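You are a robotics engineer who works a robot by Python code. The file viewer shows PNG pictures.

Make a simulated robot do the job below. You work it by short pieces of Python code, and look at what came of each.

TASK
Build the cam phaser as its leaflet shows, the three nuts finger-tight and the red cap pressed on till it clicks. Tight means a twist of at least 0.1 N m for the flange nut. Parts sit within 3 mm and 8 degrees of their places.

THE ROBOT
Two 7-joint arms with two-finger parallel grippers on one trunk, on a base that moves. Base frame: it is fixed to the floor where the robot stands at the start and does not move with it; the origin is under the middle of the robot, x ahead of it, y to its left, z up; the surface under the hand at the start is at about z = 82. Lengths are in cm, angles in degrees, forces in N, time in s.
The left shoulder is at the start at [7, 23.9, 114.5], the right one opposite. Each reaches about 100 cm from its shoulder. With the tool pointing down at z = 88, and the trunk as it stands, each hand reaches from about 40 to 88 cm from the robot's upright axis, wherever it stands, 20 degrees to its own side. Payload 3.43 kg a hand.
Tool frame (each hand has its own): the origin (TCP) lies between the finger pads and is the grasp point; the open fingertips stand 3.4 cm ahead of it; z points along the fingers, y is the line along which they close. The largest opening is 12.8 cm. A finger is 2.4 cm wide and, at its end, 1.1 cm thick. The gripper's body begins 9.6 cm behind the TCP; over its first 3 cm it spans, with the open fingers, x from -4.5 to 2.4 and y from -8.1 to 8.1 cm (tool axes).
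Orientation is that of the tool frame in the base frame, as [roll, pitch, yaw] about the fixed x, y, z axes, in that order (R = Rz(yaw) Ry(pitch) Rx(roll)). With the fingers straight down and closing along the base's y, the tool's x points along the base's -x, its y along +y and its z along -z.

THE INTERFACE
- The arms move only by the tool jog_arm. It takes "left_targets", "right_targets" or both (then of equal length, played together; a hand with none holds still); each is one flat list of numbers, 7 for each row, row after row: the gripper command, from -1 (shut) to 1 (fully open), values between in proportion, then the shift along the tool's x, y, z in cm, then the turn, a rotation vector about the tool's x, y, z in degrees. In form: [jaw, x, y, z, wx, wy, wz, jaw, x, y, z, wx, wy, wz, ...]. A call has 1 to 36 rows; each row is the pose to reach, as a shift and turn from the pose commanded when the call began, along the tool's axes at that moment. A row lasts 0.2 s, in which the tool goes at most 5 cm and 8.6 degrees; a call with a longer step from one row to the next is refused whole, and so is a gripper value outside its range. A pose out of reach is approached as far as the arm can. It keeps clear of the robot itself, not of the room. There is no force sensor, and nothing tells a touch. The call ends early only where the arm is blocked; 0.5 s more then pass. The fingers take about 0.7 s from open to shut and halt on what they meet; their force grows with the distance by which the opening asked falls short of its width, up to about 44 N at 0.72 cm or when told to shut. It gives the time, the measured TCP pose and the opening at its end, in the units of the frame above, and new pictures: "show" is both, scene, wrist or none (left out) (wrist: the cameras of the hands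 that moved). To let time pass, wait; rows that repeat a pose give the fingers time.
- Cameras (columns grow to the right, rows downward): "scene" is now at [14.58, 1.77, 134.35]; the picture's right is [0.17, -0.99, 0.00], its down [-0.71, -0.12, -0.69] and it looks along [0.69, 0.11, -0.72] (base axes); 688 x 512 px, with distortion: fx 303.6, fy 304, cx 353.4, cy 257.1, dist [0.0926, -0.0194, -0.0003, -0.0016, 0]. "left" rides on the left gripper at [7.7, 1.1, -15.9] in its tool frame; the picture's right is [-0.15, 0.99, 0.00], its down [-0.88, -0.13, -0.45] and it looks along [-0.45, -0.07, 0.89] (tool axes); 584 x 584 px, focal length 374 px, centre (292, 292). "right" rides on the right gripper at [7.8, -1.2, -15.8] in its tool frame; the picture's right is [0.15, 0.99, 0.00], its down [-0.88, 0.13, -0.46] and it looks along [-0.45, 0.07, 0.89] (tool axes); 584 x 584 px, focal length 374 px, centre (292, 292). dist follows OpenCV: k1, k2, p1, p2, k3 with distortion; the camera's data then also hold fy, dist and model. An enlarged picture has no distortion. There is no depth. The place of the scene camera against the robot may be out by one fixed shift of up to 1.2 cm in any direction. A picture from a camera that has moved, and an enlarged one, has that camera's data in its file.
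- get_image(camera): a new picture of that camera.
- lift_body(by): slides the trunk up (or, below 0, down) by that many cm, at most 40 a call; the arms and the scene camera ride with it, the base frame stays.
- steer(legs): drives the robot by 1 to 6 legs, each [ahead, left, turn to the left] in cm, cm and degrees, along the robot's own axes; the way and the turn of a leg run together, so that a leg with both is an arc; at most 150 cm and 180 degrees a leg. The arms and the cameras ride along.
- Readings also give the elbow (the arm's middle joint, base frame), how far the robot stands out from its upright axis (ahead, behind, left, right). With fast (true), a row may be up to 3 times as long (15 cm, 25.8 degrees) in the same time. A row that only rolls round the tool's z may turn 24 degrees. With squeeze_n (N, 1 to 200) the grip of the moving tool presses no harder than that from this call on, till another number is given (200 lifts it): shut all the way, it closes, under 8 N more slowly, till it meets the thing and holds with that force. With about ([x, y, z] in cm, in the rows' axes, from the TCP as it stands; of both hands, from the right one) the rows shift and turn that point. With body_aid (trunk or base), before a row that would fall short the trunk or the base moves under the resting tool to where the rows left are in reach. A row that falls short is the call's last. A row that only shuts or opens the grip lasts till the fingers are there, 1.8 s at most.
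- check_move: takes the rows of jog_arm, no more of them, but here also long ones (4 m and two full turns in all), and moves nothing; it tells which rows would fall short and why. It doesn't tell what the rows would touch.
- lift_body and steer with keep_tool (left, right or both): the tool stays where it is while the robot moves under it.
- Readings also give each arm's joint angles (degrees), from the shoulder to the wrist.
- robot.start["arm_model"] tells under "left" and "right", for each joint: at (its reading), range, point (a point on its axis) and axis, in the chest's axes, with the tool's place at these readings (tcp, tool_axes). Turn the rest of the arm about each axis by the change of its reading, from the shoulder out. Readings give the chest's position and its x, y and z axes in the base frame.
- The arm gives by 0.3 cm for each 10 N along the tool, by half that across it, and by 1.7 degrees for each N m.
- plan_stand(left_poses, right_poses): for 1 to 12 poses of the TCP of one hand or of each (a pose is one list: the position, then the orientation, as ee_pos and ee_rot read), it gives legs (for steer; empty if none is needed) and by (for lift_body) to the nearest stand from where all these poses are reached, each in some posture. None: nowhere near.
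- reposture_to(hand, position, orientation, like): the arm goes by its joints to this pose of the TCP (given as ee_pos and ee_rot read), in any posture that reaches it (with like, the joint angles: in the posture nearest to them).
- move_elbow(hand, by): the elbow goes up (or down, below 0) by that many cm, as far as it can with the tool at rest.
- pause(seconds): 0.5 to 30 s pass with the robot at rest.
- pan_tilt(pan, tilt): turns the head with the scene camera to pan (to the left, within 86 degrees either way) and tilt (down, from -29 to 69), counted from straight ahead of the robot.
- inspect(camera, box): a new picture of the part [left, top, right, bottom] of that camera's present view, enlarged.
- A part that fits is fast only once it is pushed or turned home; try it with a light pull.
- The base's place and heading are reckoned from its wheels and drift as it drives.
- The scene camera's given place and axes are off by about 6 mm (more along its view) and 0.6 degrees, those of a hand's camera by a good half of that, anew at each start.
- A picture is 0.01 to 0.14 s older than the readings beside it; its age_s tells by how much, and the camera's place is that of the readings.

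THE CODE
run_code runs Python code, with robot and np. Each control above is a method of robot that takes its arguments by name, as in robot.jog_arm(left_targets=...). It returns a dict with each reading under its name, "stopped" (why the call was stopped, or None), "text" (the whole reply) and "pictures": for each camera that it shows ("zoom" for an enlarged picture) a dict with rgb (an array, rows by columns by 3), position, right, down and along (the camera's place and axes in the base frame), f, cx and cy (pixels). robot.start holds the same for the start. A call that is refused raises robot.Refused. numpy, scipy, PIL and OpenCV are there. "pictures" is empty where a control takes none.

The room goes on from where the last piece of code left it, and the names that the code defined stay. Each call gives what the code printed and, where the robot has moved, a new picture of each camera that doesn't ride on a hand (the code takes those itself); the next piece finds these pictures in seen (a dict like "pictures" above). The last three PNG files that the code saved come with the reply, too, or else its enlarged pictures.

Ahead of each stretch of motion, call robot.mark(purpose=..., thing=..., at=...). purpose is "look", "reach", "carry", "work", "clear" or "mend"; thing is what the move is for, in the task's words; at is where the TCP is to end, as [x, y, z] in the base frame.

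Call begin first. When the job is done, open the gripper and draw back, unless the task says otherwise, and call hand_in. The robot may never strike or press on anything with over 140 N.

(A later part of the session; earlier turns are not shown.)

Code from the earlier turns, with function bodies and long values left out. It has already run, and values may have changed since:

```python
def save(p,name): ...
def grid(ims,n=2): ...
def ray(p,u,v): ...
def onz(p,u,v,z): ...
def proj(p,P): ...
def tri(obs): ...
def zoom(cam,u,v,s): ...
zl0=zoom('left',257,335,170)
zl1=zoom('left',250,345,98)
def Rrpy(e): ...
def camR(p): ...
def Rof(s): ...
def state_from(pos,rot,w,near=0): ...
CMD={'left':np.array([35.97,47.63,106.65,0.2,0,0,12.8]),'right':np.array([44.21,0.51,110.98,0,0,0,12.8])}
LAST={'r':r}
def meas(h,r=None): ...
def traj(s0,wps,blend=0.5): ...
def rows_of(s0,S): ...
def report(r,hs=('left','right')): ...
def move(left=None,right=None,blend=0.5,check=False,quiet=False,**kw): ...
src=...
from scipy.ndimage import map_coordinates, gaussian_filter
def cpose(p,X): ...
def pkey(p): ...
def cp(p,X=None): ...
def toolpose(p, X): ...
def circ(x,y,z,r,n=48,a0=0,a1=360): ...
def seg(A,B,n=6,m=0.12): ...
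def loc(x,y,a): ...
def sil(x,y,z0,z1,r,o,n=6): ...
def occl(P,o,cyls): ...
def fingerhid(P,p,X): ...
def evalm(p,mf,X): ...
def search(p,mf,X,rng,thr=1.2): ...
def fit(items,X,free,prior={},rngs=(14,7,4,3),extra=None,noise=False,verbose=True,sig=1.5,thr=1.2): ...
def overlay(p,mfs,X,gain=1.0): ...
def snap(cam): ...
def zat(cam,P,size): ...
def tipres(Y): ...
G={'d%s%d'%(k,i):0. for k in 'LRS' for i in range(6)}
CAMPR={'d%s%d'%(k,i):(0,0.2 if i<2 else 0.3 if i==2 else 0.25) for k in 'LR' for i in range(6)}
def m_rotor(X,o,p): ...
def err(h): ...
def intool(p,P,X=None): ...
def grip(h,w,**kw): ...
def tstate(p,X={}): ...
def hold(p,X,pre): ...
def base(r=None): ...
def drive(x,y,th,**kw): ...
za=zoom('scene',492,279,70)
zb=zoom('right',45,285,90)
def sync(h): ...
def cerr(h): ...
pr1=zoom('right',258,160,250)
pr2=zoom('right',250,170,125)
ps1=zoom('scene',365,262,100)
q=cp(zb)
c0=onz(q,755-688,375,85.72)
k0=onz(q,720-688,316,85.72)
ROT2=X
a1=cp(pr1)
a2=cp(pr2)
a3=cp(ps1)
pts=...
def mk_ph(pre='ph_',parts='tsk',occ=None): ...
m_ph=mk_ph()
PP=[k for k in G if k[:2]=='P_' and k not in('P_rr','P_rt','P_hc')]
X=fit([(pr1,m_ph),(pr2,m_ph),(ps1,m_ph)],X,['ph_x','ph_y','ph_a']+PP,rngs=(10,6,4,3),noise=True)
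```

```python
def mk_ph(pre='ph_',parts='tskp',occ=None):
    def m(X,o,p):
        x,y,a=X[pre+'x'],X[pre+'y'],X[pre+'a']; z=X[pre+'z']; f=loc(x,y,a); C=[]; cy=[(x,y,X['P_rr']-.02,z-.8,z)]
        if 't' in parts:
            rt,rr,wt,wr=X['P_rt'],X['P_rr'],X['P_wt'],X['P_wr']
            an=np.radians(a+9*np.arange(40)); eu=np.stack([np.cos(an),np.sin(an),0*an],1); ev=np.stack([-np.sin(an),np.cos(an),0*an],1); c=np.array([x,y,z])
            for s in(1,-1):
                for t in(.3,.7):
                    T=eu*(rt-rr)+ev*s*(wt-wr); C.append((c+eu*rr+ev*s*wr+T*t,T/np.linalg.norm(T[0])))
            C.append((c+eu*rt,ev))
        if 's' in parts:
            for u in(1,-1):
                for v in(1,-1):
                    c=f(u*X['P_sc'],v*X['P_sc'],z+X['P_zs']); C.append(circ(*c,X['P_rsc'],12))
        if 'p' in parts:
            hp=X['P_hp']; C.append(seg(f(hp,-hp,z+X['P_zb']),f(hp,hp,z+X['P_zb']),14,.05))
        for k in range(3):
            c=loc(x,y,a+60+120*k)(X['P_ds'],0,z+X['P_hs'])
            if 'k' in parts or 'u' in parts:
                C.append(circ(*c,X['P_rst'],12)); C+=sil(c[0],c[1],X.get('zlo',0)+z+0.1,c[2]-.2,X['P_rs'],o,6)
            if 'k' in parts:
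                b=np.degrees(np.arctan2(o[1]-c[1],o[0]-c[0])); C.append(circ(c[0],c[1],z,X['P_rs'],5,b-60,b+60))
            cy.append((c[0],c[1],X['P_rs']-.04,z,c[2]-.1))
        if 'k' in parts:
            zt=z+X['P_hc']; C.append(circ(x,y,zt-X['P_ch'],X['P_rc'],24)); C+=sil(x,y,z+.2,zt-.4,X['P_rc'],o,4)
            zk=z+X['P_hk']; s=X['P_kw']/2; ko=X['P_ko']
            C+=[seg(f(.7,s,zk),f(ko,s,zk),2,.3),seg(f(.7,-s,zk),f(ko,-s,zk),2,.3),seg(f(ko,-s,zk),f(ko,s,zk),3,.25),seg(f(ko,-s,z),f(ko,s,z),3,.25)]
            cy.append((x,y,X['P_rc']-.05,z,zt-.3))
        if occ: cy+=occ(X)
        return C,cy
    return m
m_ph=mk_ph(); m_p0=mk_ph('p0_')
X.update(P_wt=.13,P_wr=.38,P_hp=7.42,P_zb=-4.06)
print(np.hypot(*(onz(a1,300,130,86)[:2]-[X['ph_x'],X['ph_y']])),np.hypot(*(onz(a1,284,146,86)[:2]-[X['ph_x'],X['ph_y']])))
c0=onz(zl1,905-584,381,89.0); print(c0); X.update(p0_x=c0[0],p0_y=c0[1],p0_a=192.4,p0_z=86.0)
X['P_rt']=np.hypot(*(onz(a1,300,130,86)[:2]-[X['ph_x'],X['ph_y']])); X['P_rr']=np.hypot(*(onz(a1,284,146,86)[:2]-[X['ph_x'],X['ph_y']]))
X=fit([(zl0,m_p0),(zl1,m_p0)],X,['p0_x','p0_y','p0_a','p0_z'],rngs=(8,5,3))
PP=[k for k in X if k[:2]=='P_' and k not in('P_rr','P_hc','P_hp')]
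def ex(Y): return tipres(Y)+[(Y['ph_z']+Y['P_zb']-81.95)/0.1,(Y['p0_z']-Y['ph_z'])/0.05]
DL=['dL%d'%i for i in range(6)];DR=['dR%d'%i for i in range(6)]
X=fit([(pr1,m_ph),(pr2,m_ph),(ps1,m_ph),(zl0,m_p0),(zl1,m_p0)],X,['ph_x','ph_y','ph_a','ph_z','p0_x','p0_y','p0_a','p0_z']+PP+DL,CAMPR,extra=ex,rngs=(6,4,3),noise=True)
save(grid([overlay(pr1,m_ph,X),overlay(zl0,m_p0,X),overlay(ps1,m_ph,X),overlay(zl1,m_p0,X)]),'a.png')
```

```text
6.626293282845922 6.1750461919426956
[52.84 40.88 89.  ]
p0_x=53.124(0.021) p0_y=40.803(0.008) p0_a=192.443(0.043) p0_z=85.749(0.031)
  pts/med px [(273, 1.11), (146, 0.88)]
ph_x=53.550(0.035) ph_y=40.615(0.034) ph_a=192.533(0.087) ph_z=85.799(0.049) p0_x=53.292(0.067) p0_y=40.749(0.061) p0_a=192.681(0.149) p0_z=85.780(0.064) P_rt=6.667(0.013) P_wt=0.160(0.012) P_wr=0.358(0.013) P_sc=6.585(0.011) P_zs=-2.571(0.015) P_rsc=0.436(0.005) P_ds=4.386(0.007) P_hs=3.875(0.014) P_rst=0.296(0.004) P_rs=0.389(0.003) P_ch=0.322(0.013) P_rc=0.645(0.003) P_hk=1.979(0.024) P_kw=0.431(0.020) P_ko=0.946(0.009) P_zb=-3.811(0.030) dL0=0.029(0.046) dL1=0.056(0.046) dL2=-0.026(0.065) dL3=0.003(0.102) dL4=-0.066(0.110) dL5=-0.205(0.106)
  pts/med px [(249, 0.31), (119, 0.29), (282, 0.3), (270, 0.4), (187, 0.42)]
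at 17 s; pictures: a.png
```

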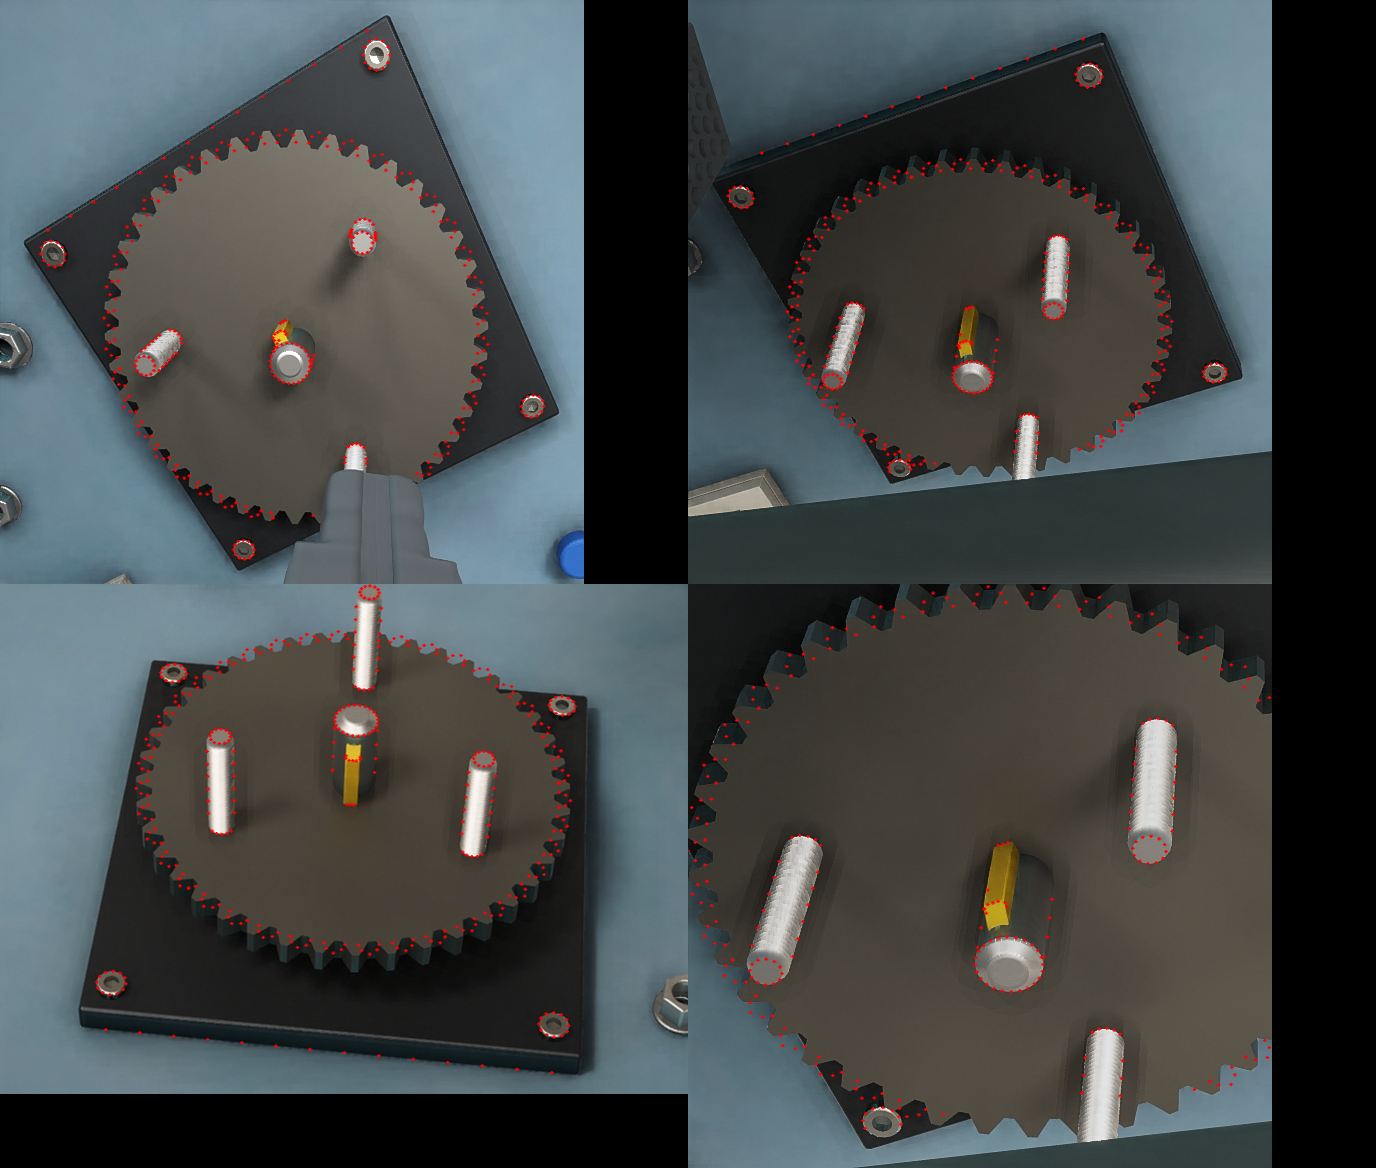

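```python
q=cp(pr1,X); P,_=circ(X['ph_x'],X['ph_y'],X['ph_z'],6.4,720,X['ph_a']-.25,X['ph_a']+359.75); uv=proj(q,P)
sg=map_coordinates(pr1['rgb'][:,:,0].astype(float),[uv[:,1]-.5,uv[:,0]-.5],order=1); F=np.fft.rfft(sg-sg.mean()); N=30+np.argmax(abs(F[30:50])); print(N,np.degrees(np.angle(F[N]))/N)
import inspect as _i
def mk_ph(pre='ph_',parts='tskp',occ=None):
    def m(X,o,p):
        x,y,a=X[pre+'x'],X[pre+'y'],X[pre+'a']; z=X[pre+'z']; f=loc(x,y,a); C=[]; cy=[(x,y,X['P_rr']-.02,z-.8,z)]
        if 't' in parts:
            rt,rr,wt,wr=X['P_rt'],X['P_rr'],X['P_wt'],X['P_wr']
            an=np.radians(a+X['P_ta']+360/N*np.arange(N)); eu=np.stack([np.cos(an),np.sin(an),0*an],1); ev=np.stack([-np.sin(an),np.cos(an),0*an],1); c=np.array([x,y,z])
            for s in(1,-1):
                for t in(.3,.7):
                    T=eu*(rt-rr)+ev*s*(wt-wr); C.append((c+eu*rr+ev*s*wr+T*t,T/np.linalg.norm(T[0])))
            C.append((c+eu*rt,ev))
        if 's' in parts:
            for u in(1,-1):
                for v in(1,-1):
                    c=f(u*X['P_sc'],v*X['P_sc'],z+X['P_zs']); C.append(circ(*c,X['P_rsc'],12))
        if 'p' in parts:
            hp=X['P_hp']; C.append(seg(f(hp,-hp,z+X['P_zb']),f(hp,hp,z+X['P_zb']),14,.05))
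        for k in range(3):
            c=loc(x,y,a+60+120*k)(X['P_ds'],0,z+X['P_hs'])
            if 'k' in parts or 'u' in parts:
                C.append(circ(*c,X['P_rst'],12)); C+=sil(c[0],c[1],X.get('zlo',0)+z+0.1,c[2]-.2,X['P_rs'],o,6)
            if 'k' in parts:
                b=np.degrees(np.arctan2(o[1]-c[1],o[0]-c[0])); C.append(circ(c[0],c[1],z,X['P_rs'],5,b-60,b+60))
            cy.append((c[0],c[1],X['P_rs']-.04,z,c[2]-.1))
        if 'k' in parts:
            zt=z+X['P_hc']; C.append(circ(x,y,zt-X['P_ch'],X['P_rc'],24)); C+=sil(x,y,z+.2,zt-.4,X['P_rc'],o,4)
            zk=z+X['P_hk']; s=X['P_kw']/2; ko=X['P_ko']
            C+=[seg(f(.7,s,zk),f(ko,s,zk),2,.3),seg(f(.7,-s,zk),f(ko,-s,zk),2,.3),seg(f(ko,-s,zk),f(ko,s,zk),3,.25),seg(f(ko,-s,z),f(ko,s,z),3,.25)]
            cy.append((x,y,X['P_rc']-.05,z,zt-.3))
        if occ: cy+=occ(X)
        return C,cy
    return m
m_ph=mk_ph(); m_p0=mk_ph('p0_'); X['P_ta']=-np.degrees(np.angle(F[N]))/N; X.update(P_wt=.12,P_wr=.42)
PP=[k for k in X if k[:2]=='P_' and k not in('P_rr','P_hc','P_hp')]
PHV=[(pr1,m_ph),(pr2,m_ph),(ps1,m_ph),(zl0,m_p0),(zl1,m_p0)]
X=fit(PHV,X,['ph_x','ph_y','ph_a','ph_z','p0_x','p0_y','p0_a','p0_z']+PP+DL,CAMPR,extra=ex,rngs=(6,4,3),noise=True)
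save(grid([overlay(pr1,m_ph,X),overlay(zl1,m_p0,X)]),'a.png')
```

```text
40 3.559132370191027
ph_x=53.551(0.034) ph_y=40.607(0.033) ph_a=192.508(0.086) ph_z=85.779(0.048) p0_x=53.317(0.063) p0_y=40.729(0.060) p0_a=192.705(0.148) p0_z=85.766(0.064) P_rt=6.681(0.010) P_wt=0.108(0.006) P_wr=0.377(0.008) P_sc=6.584(0.010) P_zs=-2.541(0.013) P_rsc=0.436(0.005) P_ds=4.388(0.007) P_hs=3.888(0.012) P_rst=0.296(0.003) P_rs=0.388(0.003) P_ch=0.306(0.011) P_rc=0.645(0.003) P_hk=1.994(0.024) P_kw=0.430(0.020) P_ko=0.945(0.009) P_zb=-3.779(0.028) P_ta=-3.521(0.036) dL0=0.047(0.044) dL1=0.031(0.043) dL2=-0.005(0.063) dL3=-0.059(0.092) dL4=-0.111(0.105) dL5=-0.211(0.106)
  pts/med px [(342, 0.2), (132, 0.24), (379, 0.24), (346, 0.23), (248, 0.24)]
at 17 s; pictures: a.png
```

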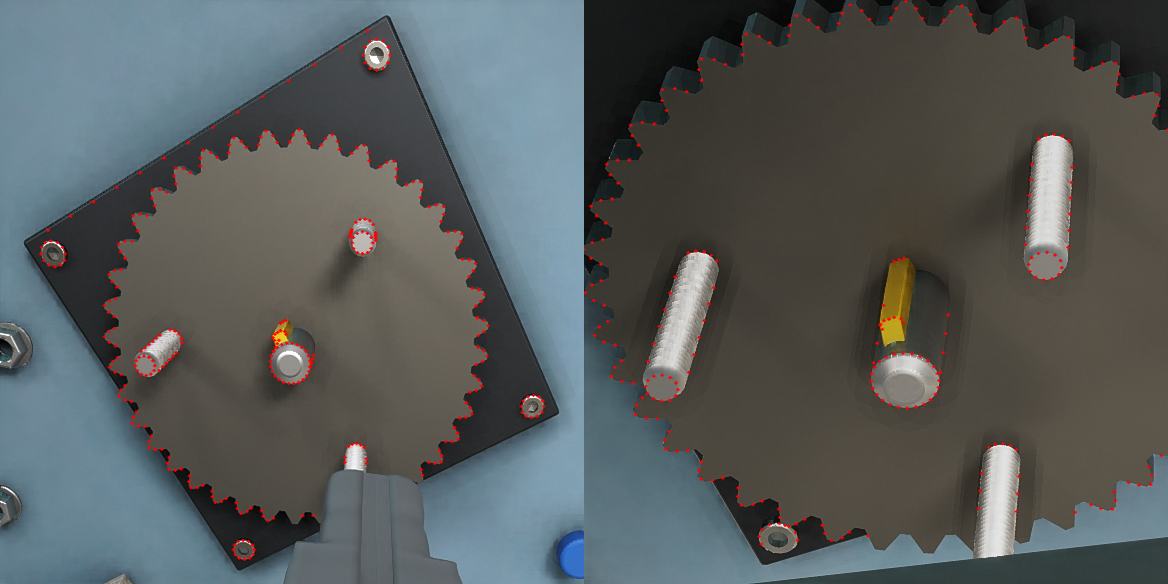

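```python
G.update(X); G.update({k:ROT2[k] for k in('ro_x','ro_y','ro_a')})
tp=np.array([G['ro_x'],G['ro_y'],85.7])
robot.mark(purpose='mend',thing='rotor',at=tp.tolist())
r=move(right=[dict(p=tp+[0,0,7.5],psi=G['ro_a']-180,w=8,tilt=[0,0]),dict(p=tp+[0,0,4.2],v=10)])
print(cerr('right'))
zr4=zat('right',[tp[0],tp[1],84.5],8.5)
X=fit([(zr4,m_rotor)],G,['ro_x','ro_y','ro_z','ro_a'],rngs=(20,10,5,3))
save(grid([snap('right')['rgb'],overlay(zr4,m_rotor,X)]),'a.png')
print(intool(zr4,[X['ro_x'],X['ro_y'],X['ro_z']],X))
```

```text
right meas [57.73 14.67 89.75 -5.9   0.02  0.2   7.95] err [ 0.16  0.13 -0.15 -0.39  0.02  0.2 ] J [85.5, 46.1, -85.8, 111.0, -92.4, 91.9, -96.8]
t 20.6 stopped None chest [-2.39, 25.27, 114.77]
[ 0.08  0.22 -0.08 -0.31  0.12  0.12]
ro_x=57.671(0.007) ro_y=14.678(0.002) ro_z=81.909(0.018) ro_a=174.591(0.103)
  pts/med px [(214, 0.17)]
[-0.05 -0.1   7.92]
at 21 s; pictures: scene, a.png
```

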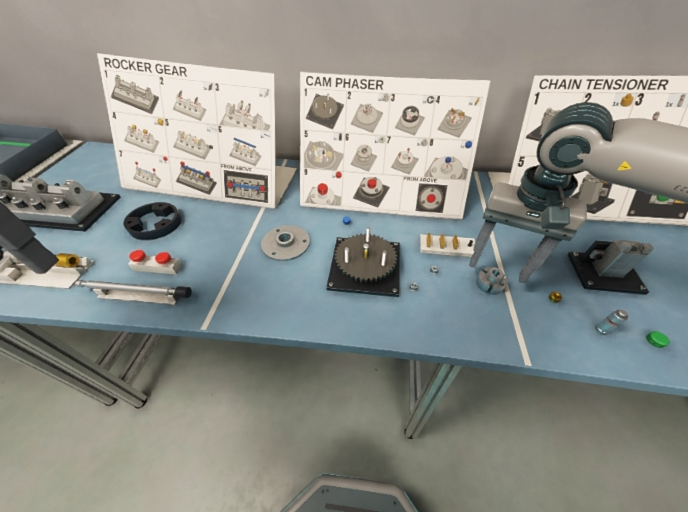

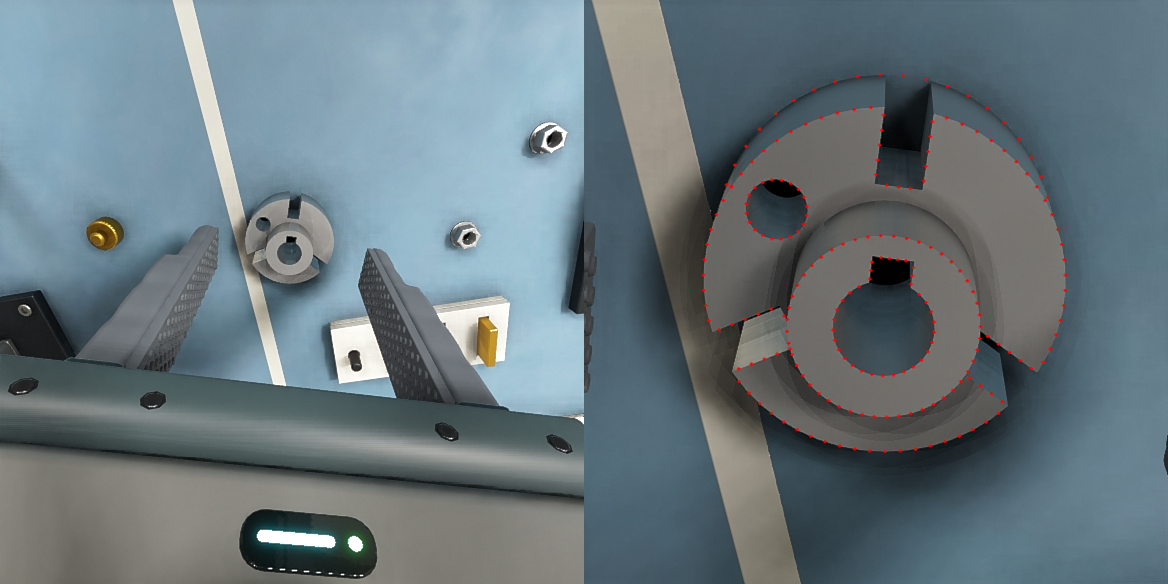

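```python
VIEW={}
def zpx(cam,u,v,s):
    z=zoom(cam,u,v,s)
    if cam!='scene': z['w']=LAST['r'][cam+'_gripper_width']
    return z
VIEW['nut1a']=zpx('right',548,138,70); VIEW['nut2a']=zpx('right',465,236,70); VIEW['pin_a']=zpx('right',355,358,70); VIEW['vane_a']=zpx('right',487,342,90)
VIEW['hold_s']=zpx('scene',447,243,70)
G.update({k:X[k] for k in('ro_x','ro_y','ro_a')})
def tool2base(h,v): return Rof(CMD[h])@np.array(v,float)
r=move(right=[dict(d=tool2base('right',[-0.05,-0.1,0])+[0,0,-4.25],psi=CMD['right'][3]+0.3,w=7,v=8)])
r=grip('right',0)
zr5=zat('right',[G['ro_x'],G['ro_y'],84.5],8.5)
X=fit([(zr5,m_rotor)],G,['ro_x','ro_y','ro_z','ro_a'],rngs=(20,10,5,3)); H_rot=hold(zr5,X,'ro_'); print(H_rot)
s=tstate(zr5); psi=G['ph_a']-H_rot['a']; psi=(psi+180)%360-180; print(psi)
robot.mark(purpose='carry',thing='rotor',at=[G['ph_x'],G['ph_y'],89.45])
e=cerr('right')
def tcp_for(P,psi,t): return np.array(P)-Rof([0,0,0,psi,0,0])@t
tp=tcp_for([G['ph_x'],G['ph_y'],90.4],psi,H_rot['t'])
r=move(right=[dict(z=96.0,v=16),dict(p=[tp[0],tp[1],96.0],psi=psi,v=20),dict(p=tp,v=8)])
zr6=zat('right',[G['ph_x'],G['ph_y'],92.5],8.5); zr7=zat('right',[G['ph_x'],G['ph_y'],86],17)
def inhand(p,H,pre,X=None):
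    X=dict(X or G); tp,Rt=toolpose(p,X); P=tp+Rt@H['t']; X[pre+'x'],X[pre+'y'],X[pre+'z']=P; X[pre+'a']=tstate(p,X)[3]+H['a']; return X
X=fit([(zr6,m_rotor)],inhand(zr6,H_rot,'ro_'),['ro_x','ro_y','ro_z','ro_a'],rngs=(20,10,5,3)); print(hold(zr6,X,'ro_'))
m_ph_r=mk_ph(parts='tsu',occ=lambda X:[(X['ro_x'],X['ro_y'],2.8,X['ro_z'],X['ro_z']+2.2)])
X=fit([(zr7,m_ph_r)],X,['ph_x','ph_y','ph_z','ph_a'],rngs=(6,4,3))
save(grid([overlay(zr6,m_rotor,X),overlay(zr7,m_ph_r,X)]),'a.png')
save(grid([VIEW[k]['rgb'] for k in VIEW],3),'b.png')
```

```text
right meas [57.63 14.51 85.54 -5.3  -0.17  0.32  7.03] err [ 0.02  0.07 -0.11 -0.08 -0.17  0.32] J [81.7, 46.0, -87.4, 110.3, -96.4, 89.0, -97.8]
t 22.5 stopped None chest [-2.39, 25.26, 114.77]
right meas [57.63 14.5  85.55 -5.4  -0.08  0.21  5.34] err [ 0.02  0.06 -0.1  -0.19 -0.08  0.21] J [82.9, 46.1, -88.7, 110.5, -95.8, 88.3, -97.6]
t 23.6 stopped None chest [-2.33, 25.27, 114.49]
ro_x=57.577(0.007) ro_y=14.597(0.002) ro_z=81.950(0.016) ro_a=174.434(0.106)
  pts/med px [(192, 0.02)]
{'t': array([-0.01,  0.01,  3.68]), 'a': np.float64(179.81526487085256)}
12.69244164452428
right meas [53.76 40.75 93.86 12.8  -0.07  0.29  5.34] err [ 0.22  0.15 -0.22  0.11 -0.07  0.29] J [90.9, 12.5, -86.1, 93.5, -88.8, 93.9, -99.1]
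t 26.8 stopped None chest [-2.19, 25.36, 114.42]
ro_x=53.684(0.007) ro_y=40.683(0.003) ro_z=90.272(0.016) ro_a=192.532(0.107)
  pts/med px [(199, 0.24)]
{'t': array([0.  , 0.  , 3.68]), 'a': np.float64(179.80402782490853)}
ph_x=53.655(0.006) ph_y=40.667(0.005) ph_z=85.726(0.020) ph_a=192.483(0.046)
  pts/med px [(200, 0.24)]
at 27 s; pictures: scene, a.png
```

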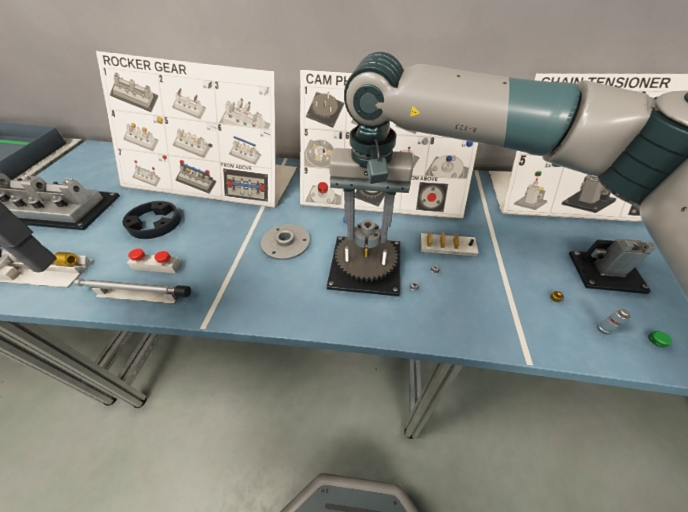

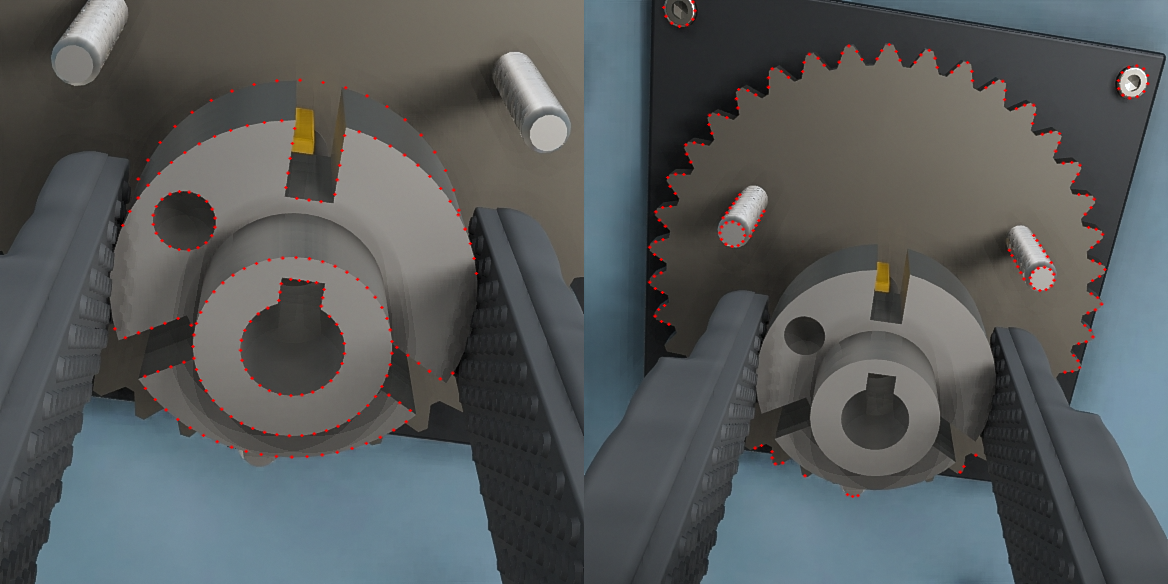

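```python
G.update({k:X[k] for k in('ph_x','ph_y','ph_z','ph_a')})
r=move(right=[dict(d=[X['ph_x']-X['ro_x'],X['ph_y']-X['ro_y'],-0.8],v=4),dict(d=[0,0,-2.1],v=3)])
print(cerr('right'))
def chk_rot():
    z6=zat('right',[G['ph_x'],G['ph_y'],88.5],8.5); z7=zat('right',[G['ph_x'],G['ph_y'],86],17)
    X=fit([(z6,m_rotor)],inhand(z6,H_rot,'ro_'),['ro_x','ro_y','ro_z','ro_a'],rngs=(20,10,5,3)); print(hold(z6,X,'ro_'))
    X=fit([(z7,m_ph_r)],X,['ph_x','ph_y','ph_z','ph_a'],rngs=(6,4,3))
    save(grid([overlay(z6,m_rotor,X),overlay(z7,m_ph_r,X)]),'a.png'); return X
X=chk_rot()
```

```text
right meas [53.62 40.7  91.23 12.7  -0.22  0.05  5.34] err [ 0.11  0.12  0.05  0.01 -0.22  0.05] J [88.9, 12.4, -87.6, 93.7, -91.1, 92.3, -98.9]
t 28.5 stopped None chest [-2.18, 25.35, 114.42]
[ 0.02  0.04  0.03  0.15 -0.12 -0.15]
ro_x=53.543(0.006) ro_y=40.628(0.003) ro_z=87.533(0.015) ro_a=192.701(0.098)
  pts/med px [(198, 0.24)]
{'t': array([0.  , 0.01, 3.68]), 'a': np.float64(179.86063387494255)}
ph_x=53.582(0.006) ph_y=40.569(0.004) ph_z=85.714(0.016) ph_a=192.603(0.040)
  pts/med px [(231, 0.23)]
at 28 s; pictures: scene, a.png
```

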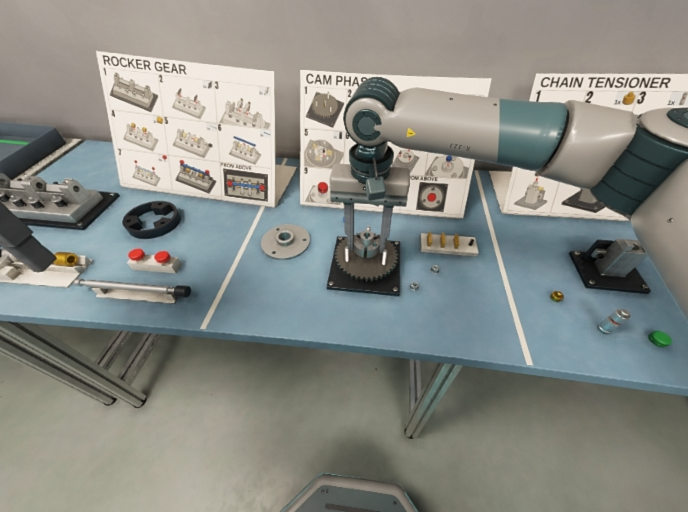

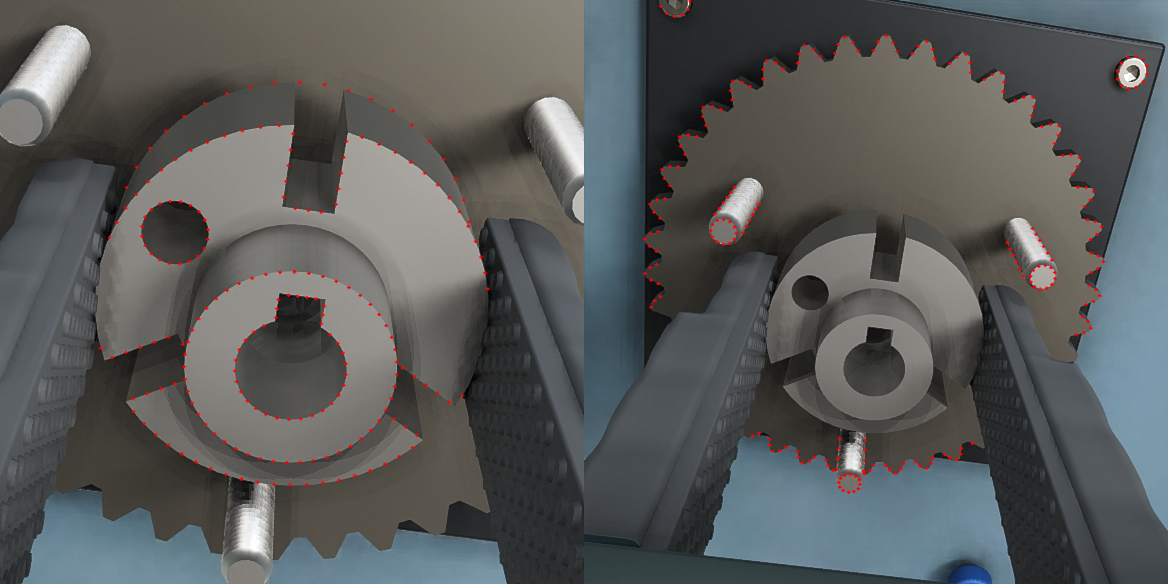

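```python
r=move(right=[dict(d=[0.02,-0.03,-2.0],v=3)])
print(cerr('right')); X=chk_rot(); print(X['ro_z']-X['ph_z'])
```

```text
right meas [53.54 40.58 89.42 12.8  -0.14  0.17  5.34] err [ 0.01  0.03  0.24  0.11 -0.14  0.17] J [87.4, 12.5, -88.4, 93.6, -92.4, 91.2, -99.1]
t 29.8 stopped None chest [-2.23, 25.36, 114.43]
[ 0.19  0.16  0.16  0.05  0.1  -0.  ]
ro_x=53.724(0.007) ro_y=40.721(0.003) ro_z=85.668(0.016) ro_a=192.539(0.108)
  pts/med px [(199, 0.24)]
{'t': array([ 0.  , -0.  ,  3.68]), 'a': np.float64(179.79876122075592)}
ph_x=53.758(0.006) ph_y=40.683(0.004) ph_z=85.693(0.015) ph_a=192.441(0.040)
  pts/med px [(237, 0.24)]
-0.024978088508419205
at 30 s; pictures: scene, a.png
```

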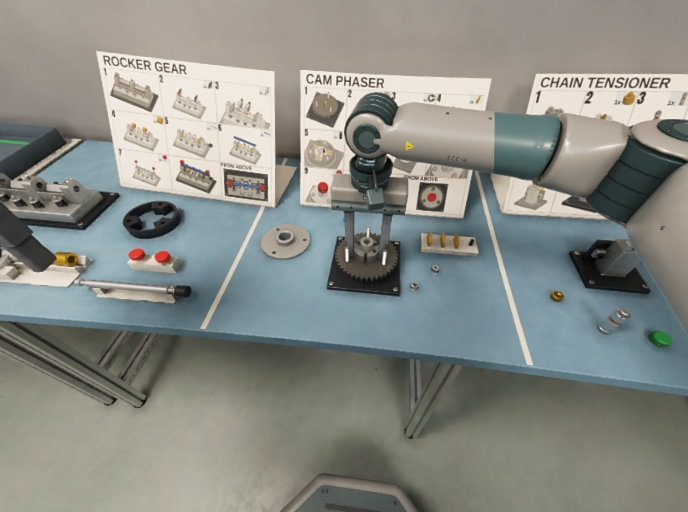

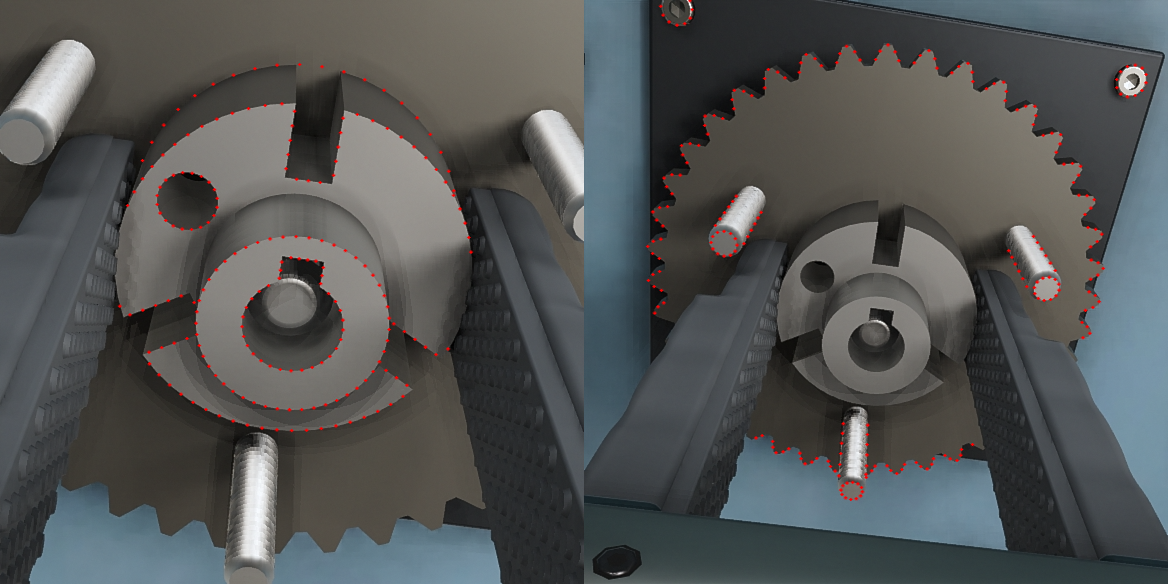

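```python
exec(src.replace("(0.03 if i<3 else 0.08)","(0.07 if i<3 else 0.13)"))
G.update(ph_x=53.63,ph_y=40.63,ph_z=85.73,ph_a=192.5)
RSEAT=dict(ro_x=53.63-0.034,ro_y=40.63+0.038,ro_z=85.73,ro_a=192.6); G.update(RSEAT)
def nkeys(p): return ['n'+pkey(p)+str(i) for i in range(6)]
def locate(ps,mf,X=None,**kw):
    X=fit([(p,mf) for p in ps],X or G,[],noise=True,rngs=kw.pop('rngs',(8,5,3)),verbose=False,**kw)
    for k in nkeys(ps[0]): G[k]=X[k]
    print('loc',np.array([X[k] for k in nkeys(ps[0])])); return X
ss=zpx('scene',365,262,100); X=locate([ss],m_ph_r)
st0=zpx('scene',153,219,80); hs=zpx('scene',447,243,70); cv0=zpx('scene',286,242,70)
save(grid([st0['rgb'],hs['rgb'],cv0['rgb'],overlay(ss,m_ph_r,X)]),'a.png')
save(grid([VIEW[k]['rgb'] for k in ['nut1a','nut2a','pin_a','vane_a']],2),'b.png')
```

```text
loc [ 0.52  0.01 -0.38 -0.33  0.13  0.31]
at 30 s; pictures: a.png, b.png
```

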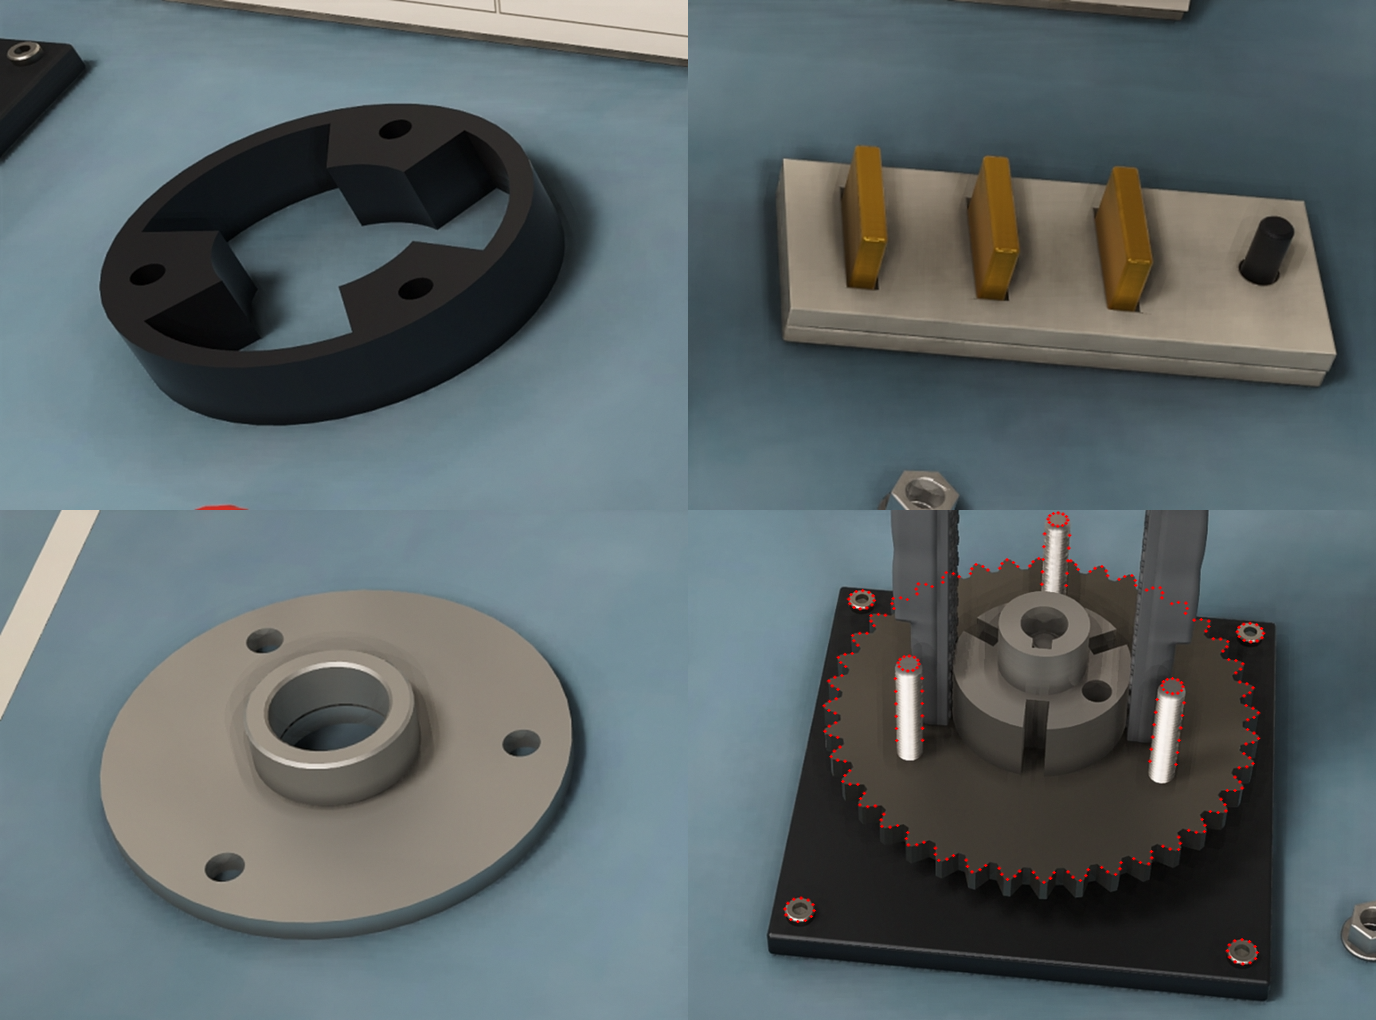

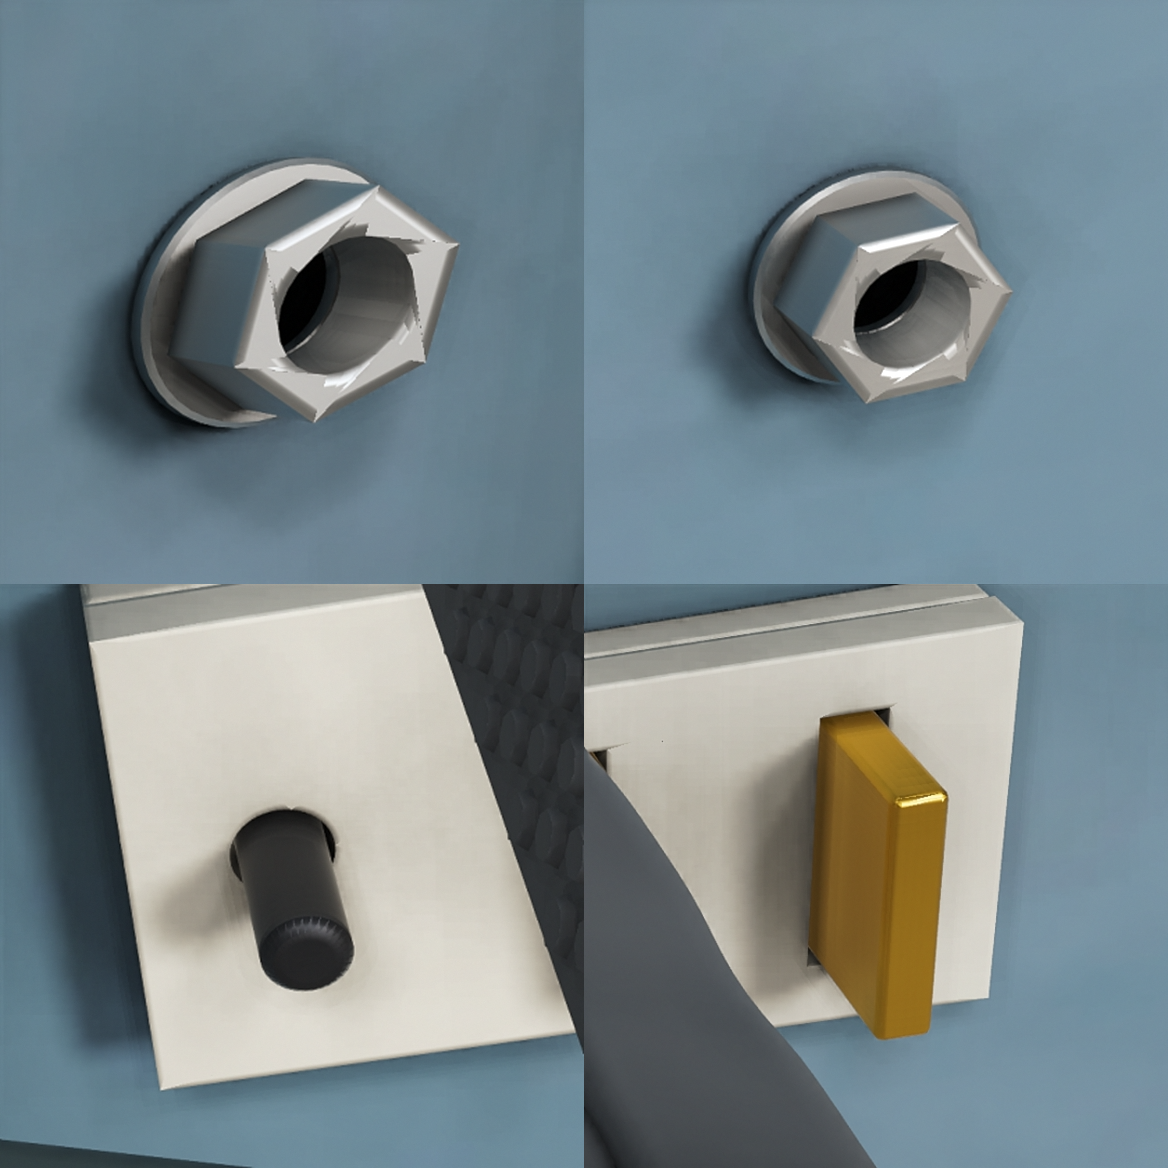

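```python
TZ=81.94
q=cp(st0); Hs=np.array([onz(q,u,v,TZ+2.2) for u,v in[(396,129),(148,274),(416,289)]]); c=Hs.mean(0); print(c,np.linalg.norm(Hs-c,axis=1),np.degrees(np.arctan2((Hs-c)[:,1],(Hs-c)[:,0])))
for u,v in[(100,283),(330,124),(327,167),(405,171),(467,131)]:
    P=onz(q,u,v,TZ+2.2)-c; print(np.hypot(*P[:2]),np.degrees(np.arctan2(P[1],P[0])))
def m_stator(X,o,p):
    x,y,z,a=X['st_x'],X['st_y'],X['st_z'],X['st_a']; zt=z+X['st_h']; C=[circ(x,y,zt,X['st_R'],72)]; la=X['st_la']
    b=np.degrees(np.arctan2(o[1]-y,o[0]-x)); D=np.hypot(o[1]-y,o[0]-x)
    if D>X['st_R']*1.15: hw=np.degrees(np.arccos(X['st_R']/D))*0.9; C.append(circ(x,y,z,X['st_R'],24,b-hw,b+hw))
    else: C.append(circ(x,y,z,X['st_R'],24,b-5,b+5))
    for k in range(3):
        A=a+120*k; c=loc(x,y,A)(X['st_d'],0,zt); C+=[circ(*c,X['st_rh'],16),circ(x,y,zt,X['st_ri'],8,A-la+2,A+la-2),circ(x,y,zt,X['st_rw'],12,A+la+2,A+120-la-2)]
        for s in(1,-1):
            f=loc(x,y,A+s*la); C.append(seg(f(X['st_ri'],0,zt),f(X['st_rw'],0,zt),6))
    return C,[]
G.update(st_x=c[0],st_y=c[1],st_z=TZ,st_h=2.2,st_a=np.degrees(np.arctan2(*(Hs[0]-c)[1::-1])),st_R=5.6,st_rw=5.0,st_ri=2.8,st_d=4.39,st_rh=0.45,st_la=25)
ST=[k for k in G if k[:3]=='st_']
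X=fit([(st0,m_stator)],G,[k for k in ST if k not in('st_z',)],rngs=(10,6,4,3),thr=0.8)
q=cp(cv0); Hs=np.array([onz(q,u,v-510,TZ+.45) for u,v in[(264,640),(522,743),(224,867)]]); c=Hs.mean(0); print(c,np.linalg.norm(Hs-c,axis=1),np.degrees(np.arctan2((Hs-c)[:,1],(Hs-c)[:,0])))
def m_cover(X,o,p):
    x,y,z,a=X['cv_x'],X['cv_y'],X['cv_z'],X['cv_a']; zt=z+X['cv_h']; zh=z+X['cv_H']; C=[circ(x,y,zt,X['cv_R'],72)]
    b=np.degrees(np.arctan2(o[1]-y,o[0]-x)); D=np.hypot(o[1]-y,o[0]-x)
    if D>X['cv_R']*2: C.append(circ(x,y,z,X['cv_R'],24,b-50,b+50))
    for k in range(3):
        c=loc(x,y,a+120*k)(X['cv_d'],0,zt); C.append(circ(*c,X['cv_rh'],16))
    C+=[circ(x,y,zh,X['cv_ri'],36),circ(x,y,zh-0.1,X['cv_Rh'],36),circ(x,y,zt,X['cv_Rh'],12,b-55,b+55)]
    return C,[(x,y,X['cv_Rh']-.12,zt,zh-0.1)]
X.update(cv_x=c[0],cv_y=c[1],cv_z=TZ,cv_h=.45,cv_H=1.8,cv_a=np.degrees(np.arctan2(*(Hs[0]-c)[1::-1])),cv_R=5.6,cv_d=4.39,cv_rh=.45,cv_ri=1.42,cv_Rh=1.95)
CV=[k for k in X if k[:3]=='cv_']
X=fit([(cv0,m_cover)],X,[k for k in CV if k not in('cv_z',)],rngs=(10,6,4,3))
G.update(X)
save(grid([overlay(st0,m_stator,X,1.8),overlay(cv0,m_cover,X)]),'a.png')
va=cp(VIEW['vane_a']);pa=cp(VIEW['pin_a']);q=cp(hs)
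print('vane near top',tri([(va,921-584,797-584),(q,874-688,239)]),'far top',tri([(va,904-584,1037-584),(q,868-688,147)]))
print('pin top',tri([(pa,307,958-584),(q,1276-688,228)]))
print('holder corner',tri([(va,1024-584,622-584),(q,790-688,311)]),tri([(pa,89,642-584),(q,1336-688,354)]))
```

```text
[49.82 92.57 84.14] [4.4  4.38 4.4 ] [  14.9   134.8  -105.29]
5.572167701340123 133.15975276439798
4.901675144122255 39.18085785516914
2.8345162072186647 38.86682459215081
2.834585968694712 -9.013188526423704
4.931860917473879 -10.17547268332474
st_x=49.820(0.011) st_y=92.588(0.017) st_h=2.186(0.014) st_a=14.953(0.094) st_R=5.569(0.007) st_rw=4.932(0.009) st_ri=2.802(0.011) st_d=4.385(0.011) st_rh=0.432(0.008) st_la=24.021(0.130)
  pts/med px [(240, 0.02)]
[54.45 60.6  82.39] [4.42 4.42 4.4 ] [ 51.33 -68.83 171.24]
cv_x=54.319(0.012) cv_y=60.494(0.009) cv_h=0.599(0.015) cv_H=1.927(0.017) cv_a=51.297(0.115) cv_R=5.572(0.006) cv_d=4.381(0.009) cv_rh=0.447(0.006) cv_ri=1.418(0.008) cv_Rh=1.958(0.011)
  pts/med px [(218, 0.21)]
vane near top (array([62.91, 28.43, 84.69]), [0.017, 0.017]) far top (array([65.9 , 29.07, 84.73]), [0.043, 0.043])
pin top (array([66.48, 19.72, 84.58]), [0.042, 0.042])
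holder corner (array([61.61, 29.87, 83.15]), [0.066, 0.066]) (array([64.31, 17.82, 83.18]), [0.029, 0.029])
at 30 s; pictures: a.png
```

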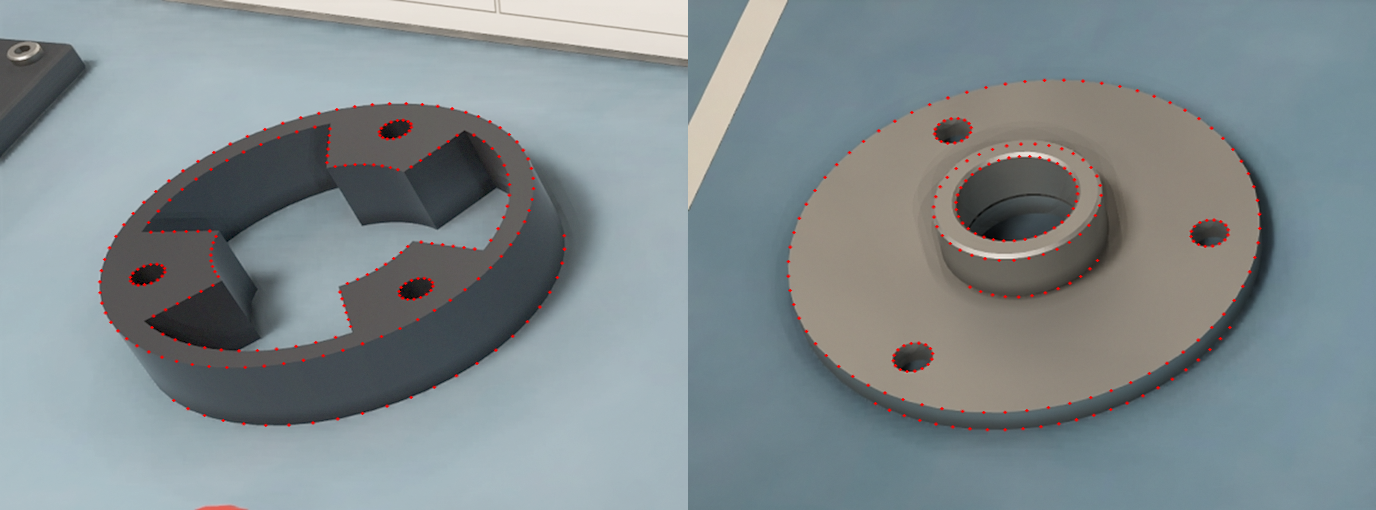

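```python
print('rocker plate corner',onz(cp(st0),85,66,TZ))
wl=[dict(p=[G['st_x'],G['st_y'],93.5],psi=G['st_a'],tilt=[0,0]),dict(z=90.0,v=10)]
c=move(left=wl+[dict(z=85.7),dict(z=96),dict(p=[G['ph_x'],G['ph_y'],96],psi=12.5),dict(z=89.5)],check=True)
robot.mark(purpose='clear',thing='rotor',at=[65.5,16,95])
r=grip('right',6.6)
r=move(right=[dict(z=97,v=16),dict(p=[65.5,16,95],w=2.6)])
if 'every row' in c['text']:
    robot.mark(purpose='reach',thing='stator',at=[G['st_x'],G['st_y'],85.7])
    r=move(left=wl)
    sl1=zat('left',[G['st_x'],G['st_y'],84],15)
    X=fit([(sl1,m_stator)],G,['st_x','st_y','st_z','st_a'],rngs=(25,12,5,3),thr=0.8)
    print(intool(sl1,[X['st_x'],X['st_y'],X['st_z']],X),cerr('left'))
    save(grid([snap('left')['rgb'],overlay(sl1,m_stator,X,1.6),snap('right')['rgb']],3),'a.png')
```

```text
rocker plate corner [ 55.27 107.82  81.94]
29 rows: left hand would fall short: row 23, 24, 25, 26, 27, 28, 29 (row 23: joint 1, 2 at its end (1 is at the shoulder); short by 0.9 cm and 0.0 degrees; the last pose is in reach with the trunk moved by -35.0 cm; with body_aid the robot looks for a place from which the rows are in reach)
right meas [53.72 40.63 89.26 12.8  -0.16  0.27  6.62] err [ 0.19  0.08  0.08  0.11 -0.16  0.27] J [87.3, 12.5, -88.5, 93.5, -92.5, 91.1, -99.2]
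t 30.4 stopped None chest [-2.24, 25.34, 114.42]
right meas [65.47 15.95 94.71 12.9  -0.14  0.17  2.7 ] err [-0.03 -0.05 -0.29  0.21 -0.14  0.17] J [89.9, 40.1, -84.3, 94.1, -89.6, 95.6, -126.2]
t 33.2 stopped None chest [-2.29, 25.31, 115.05]
at 33 s; pictures: scene
```

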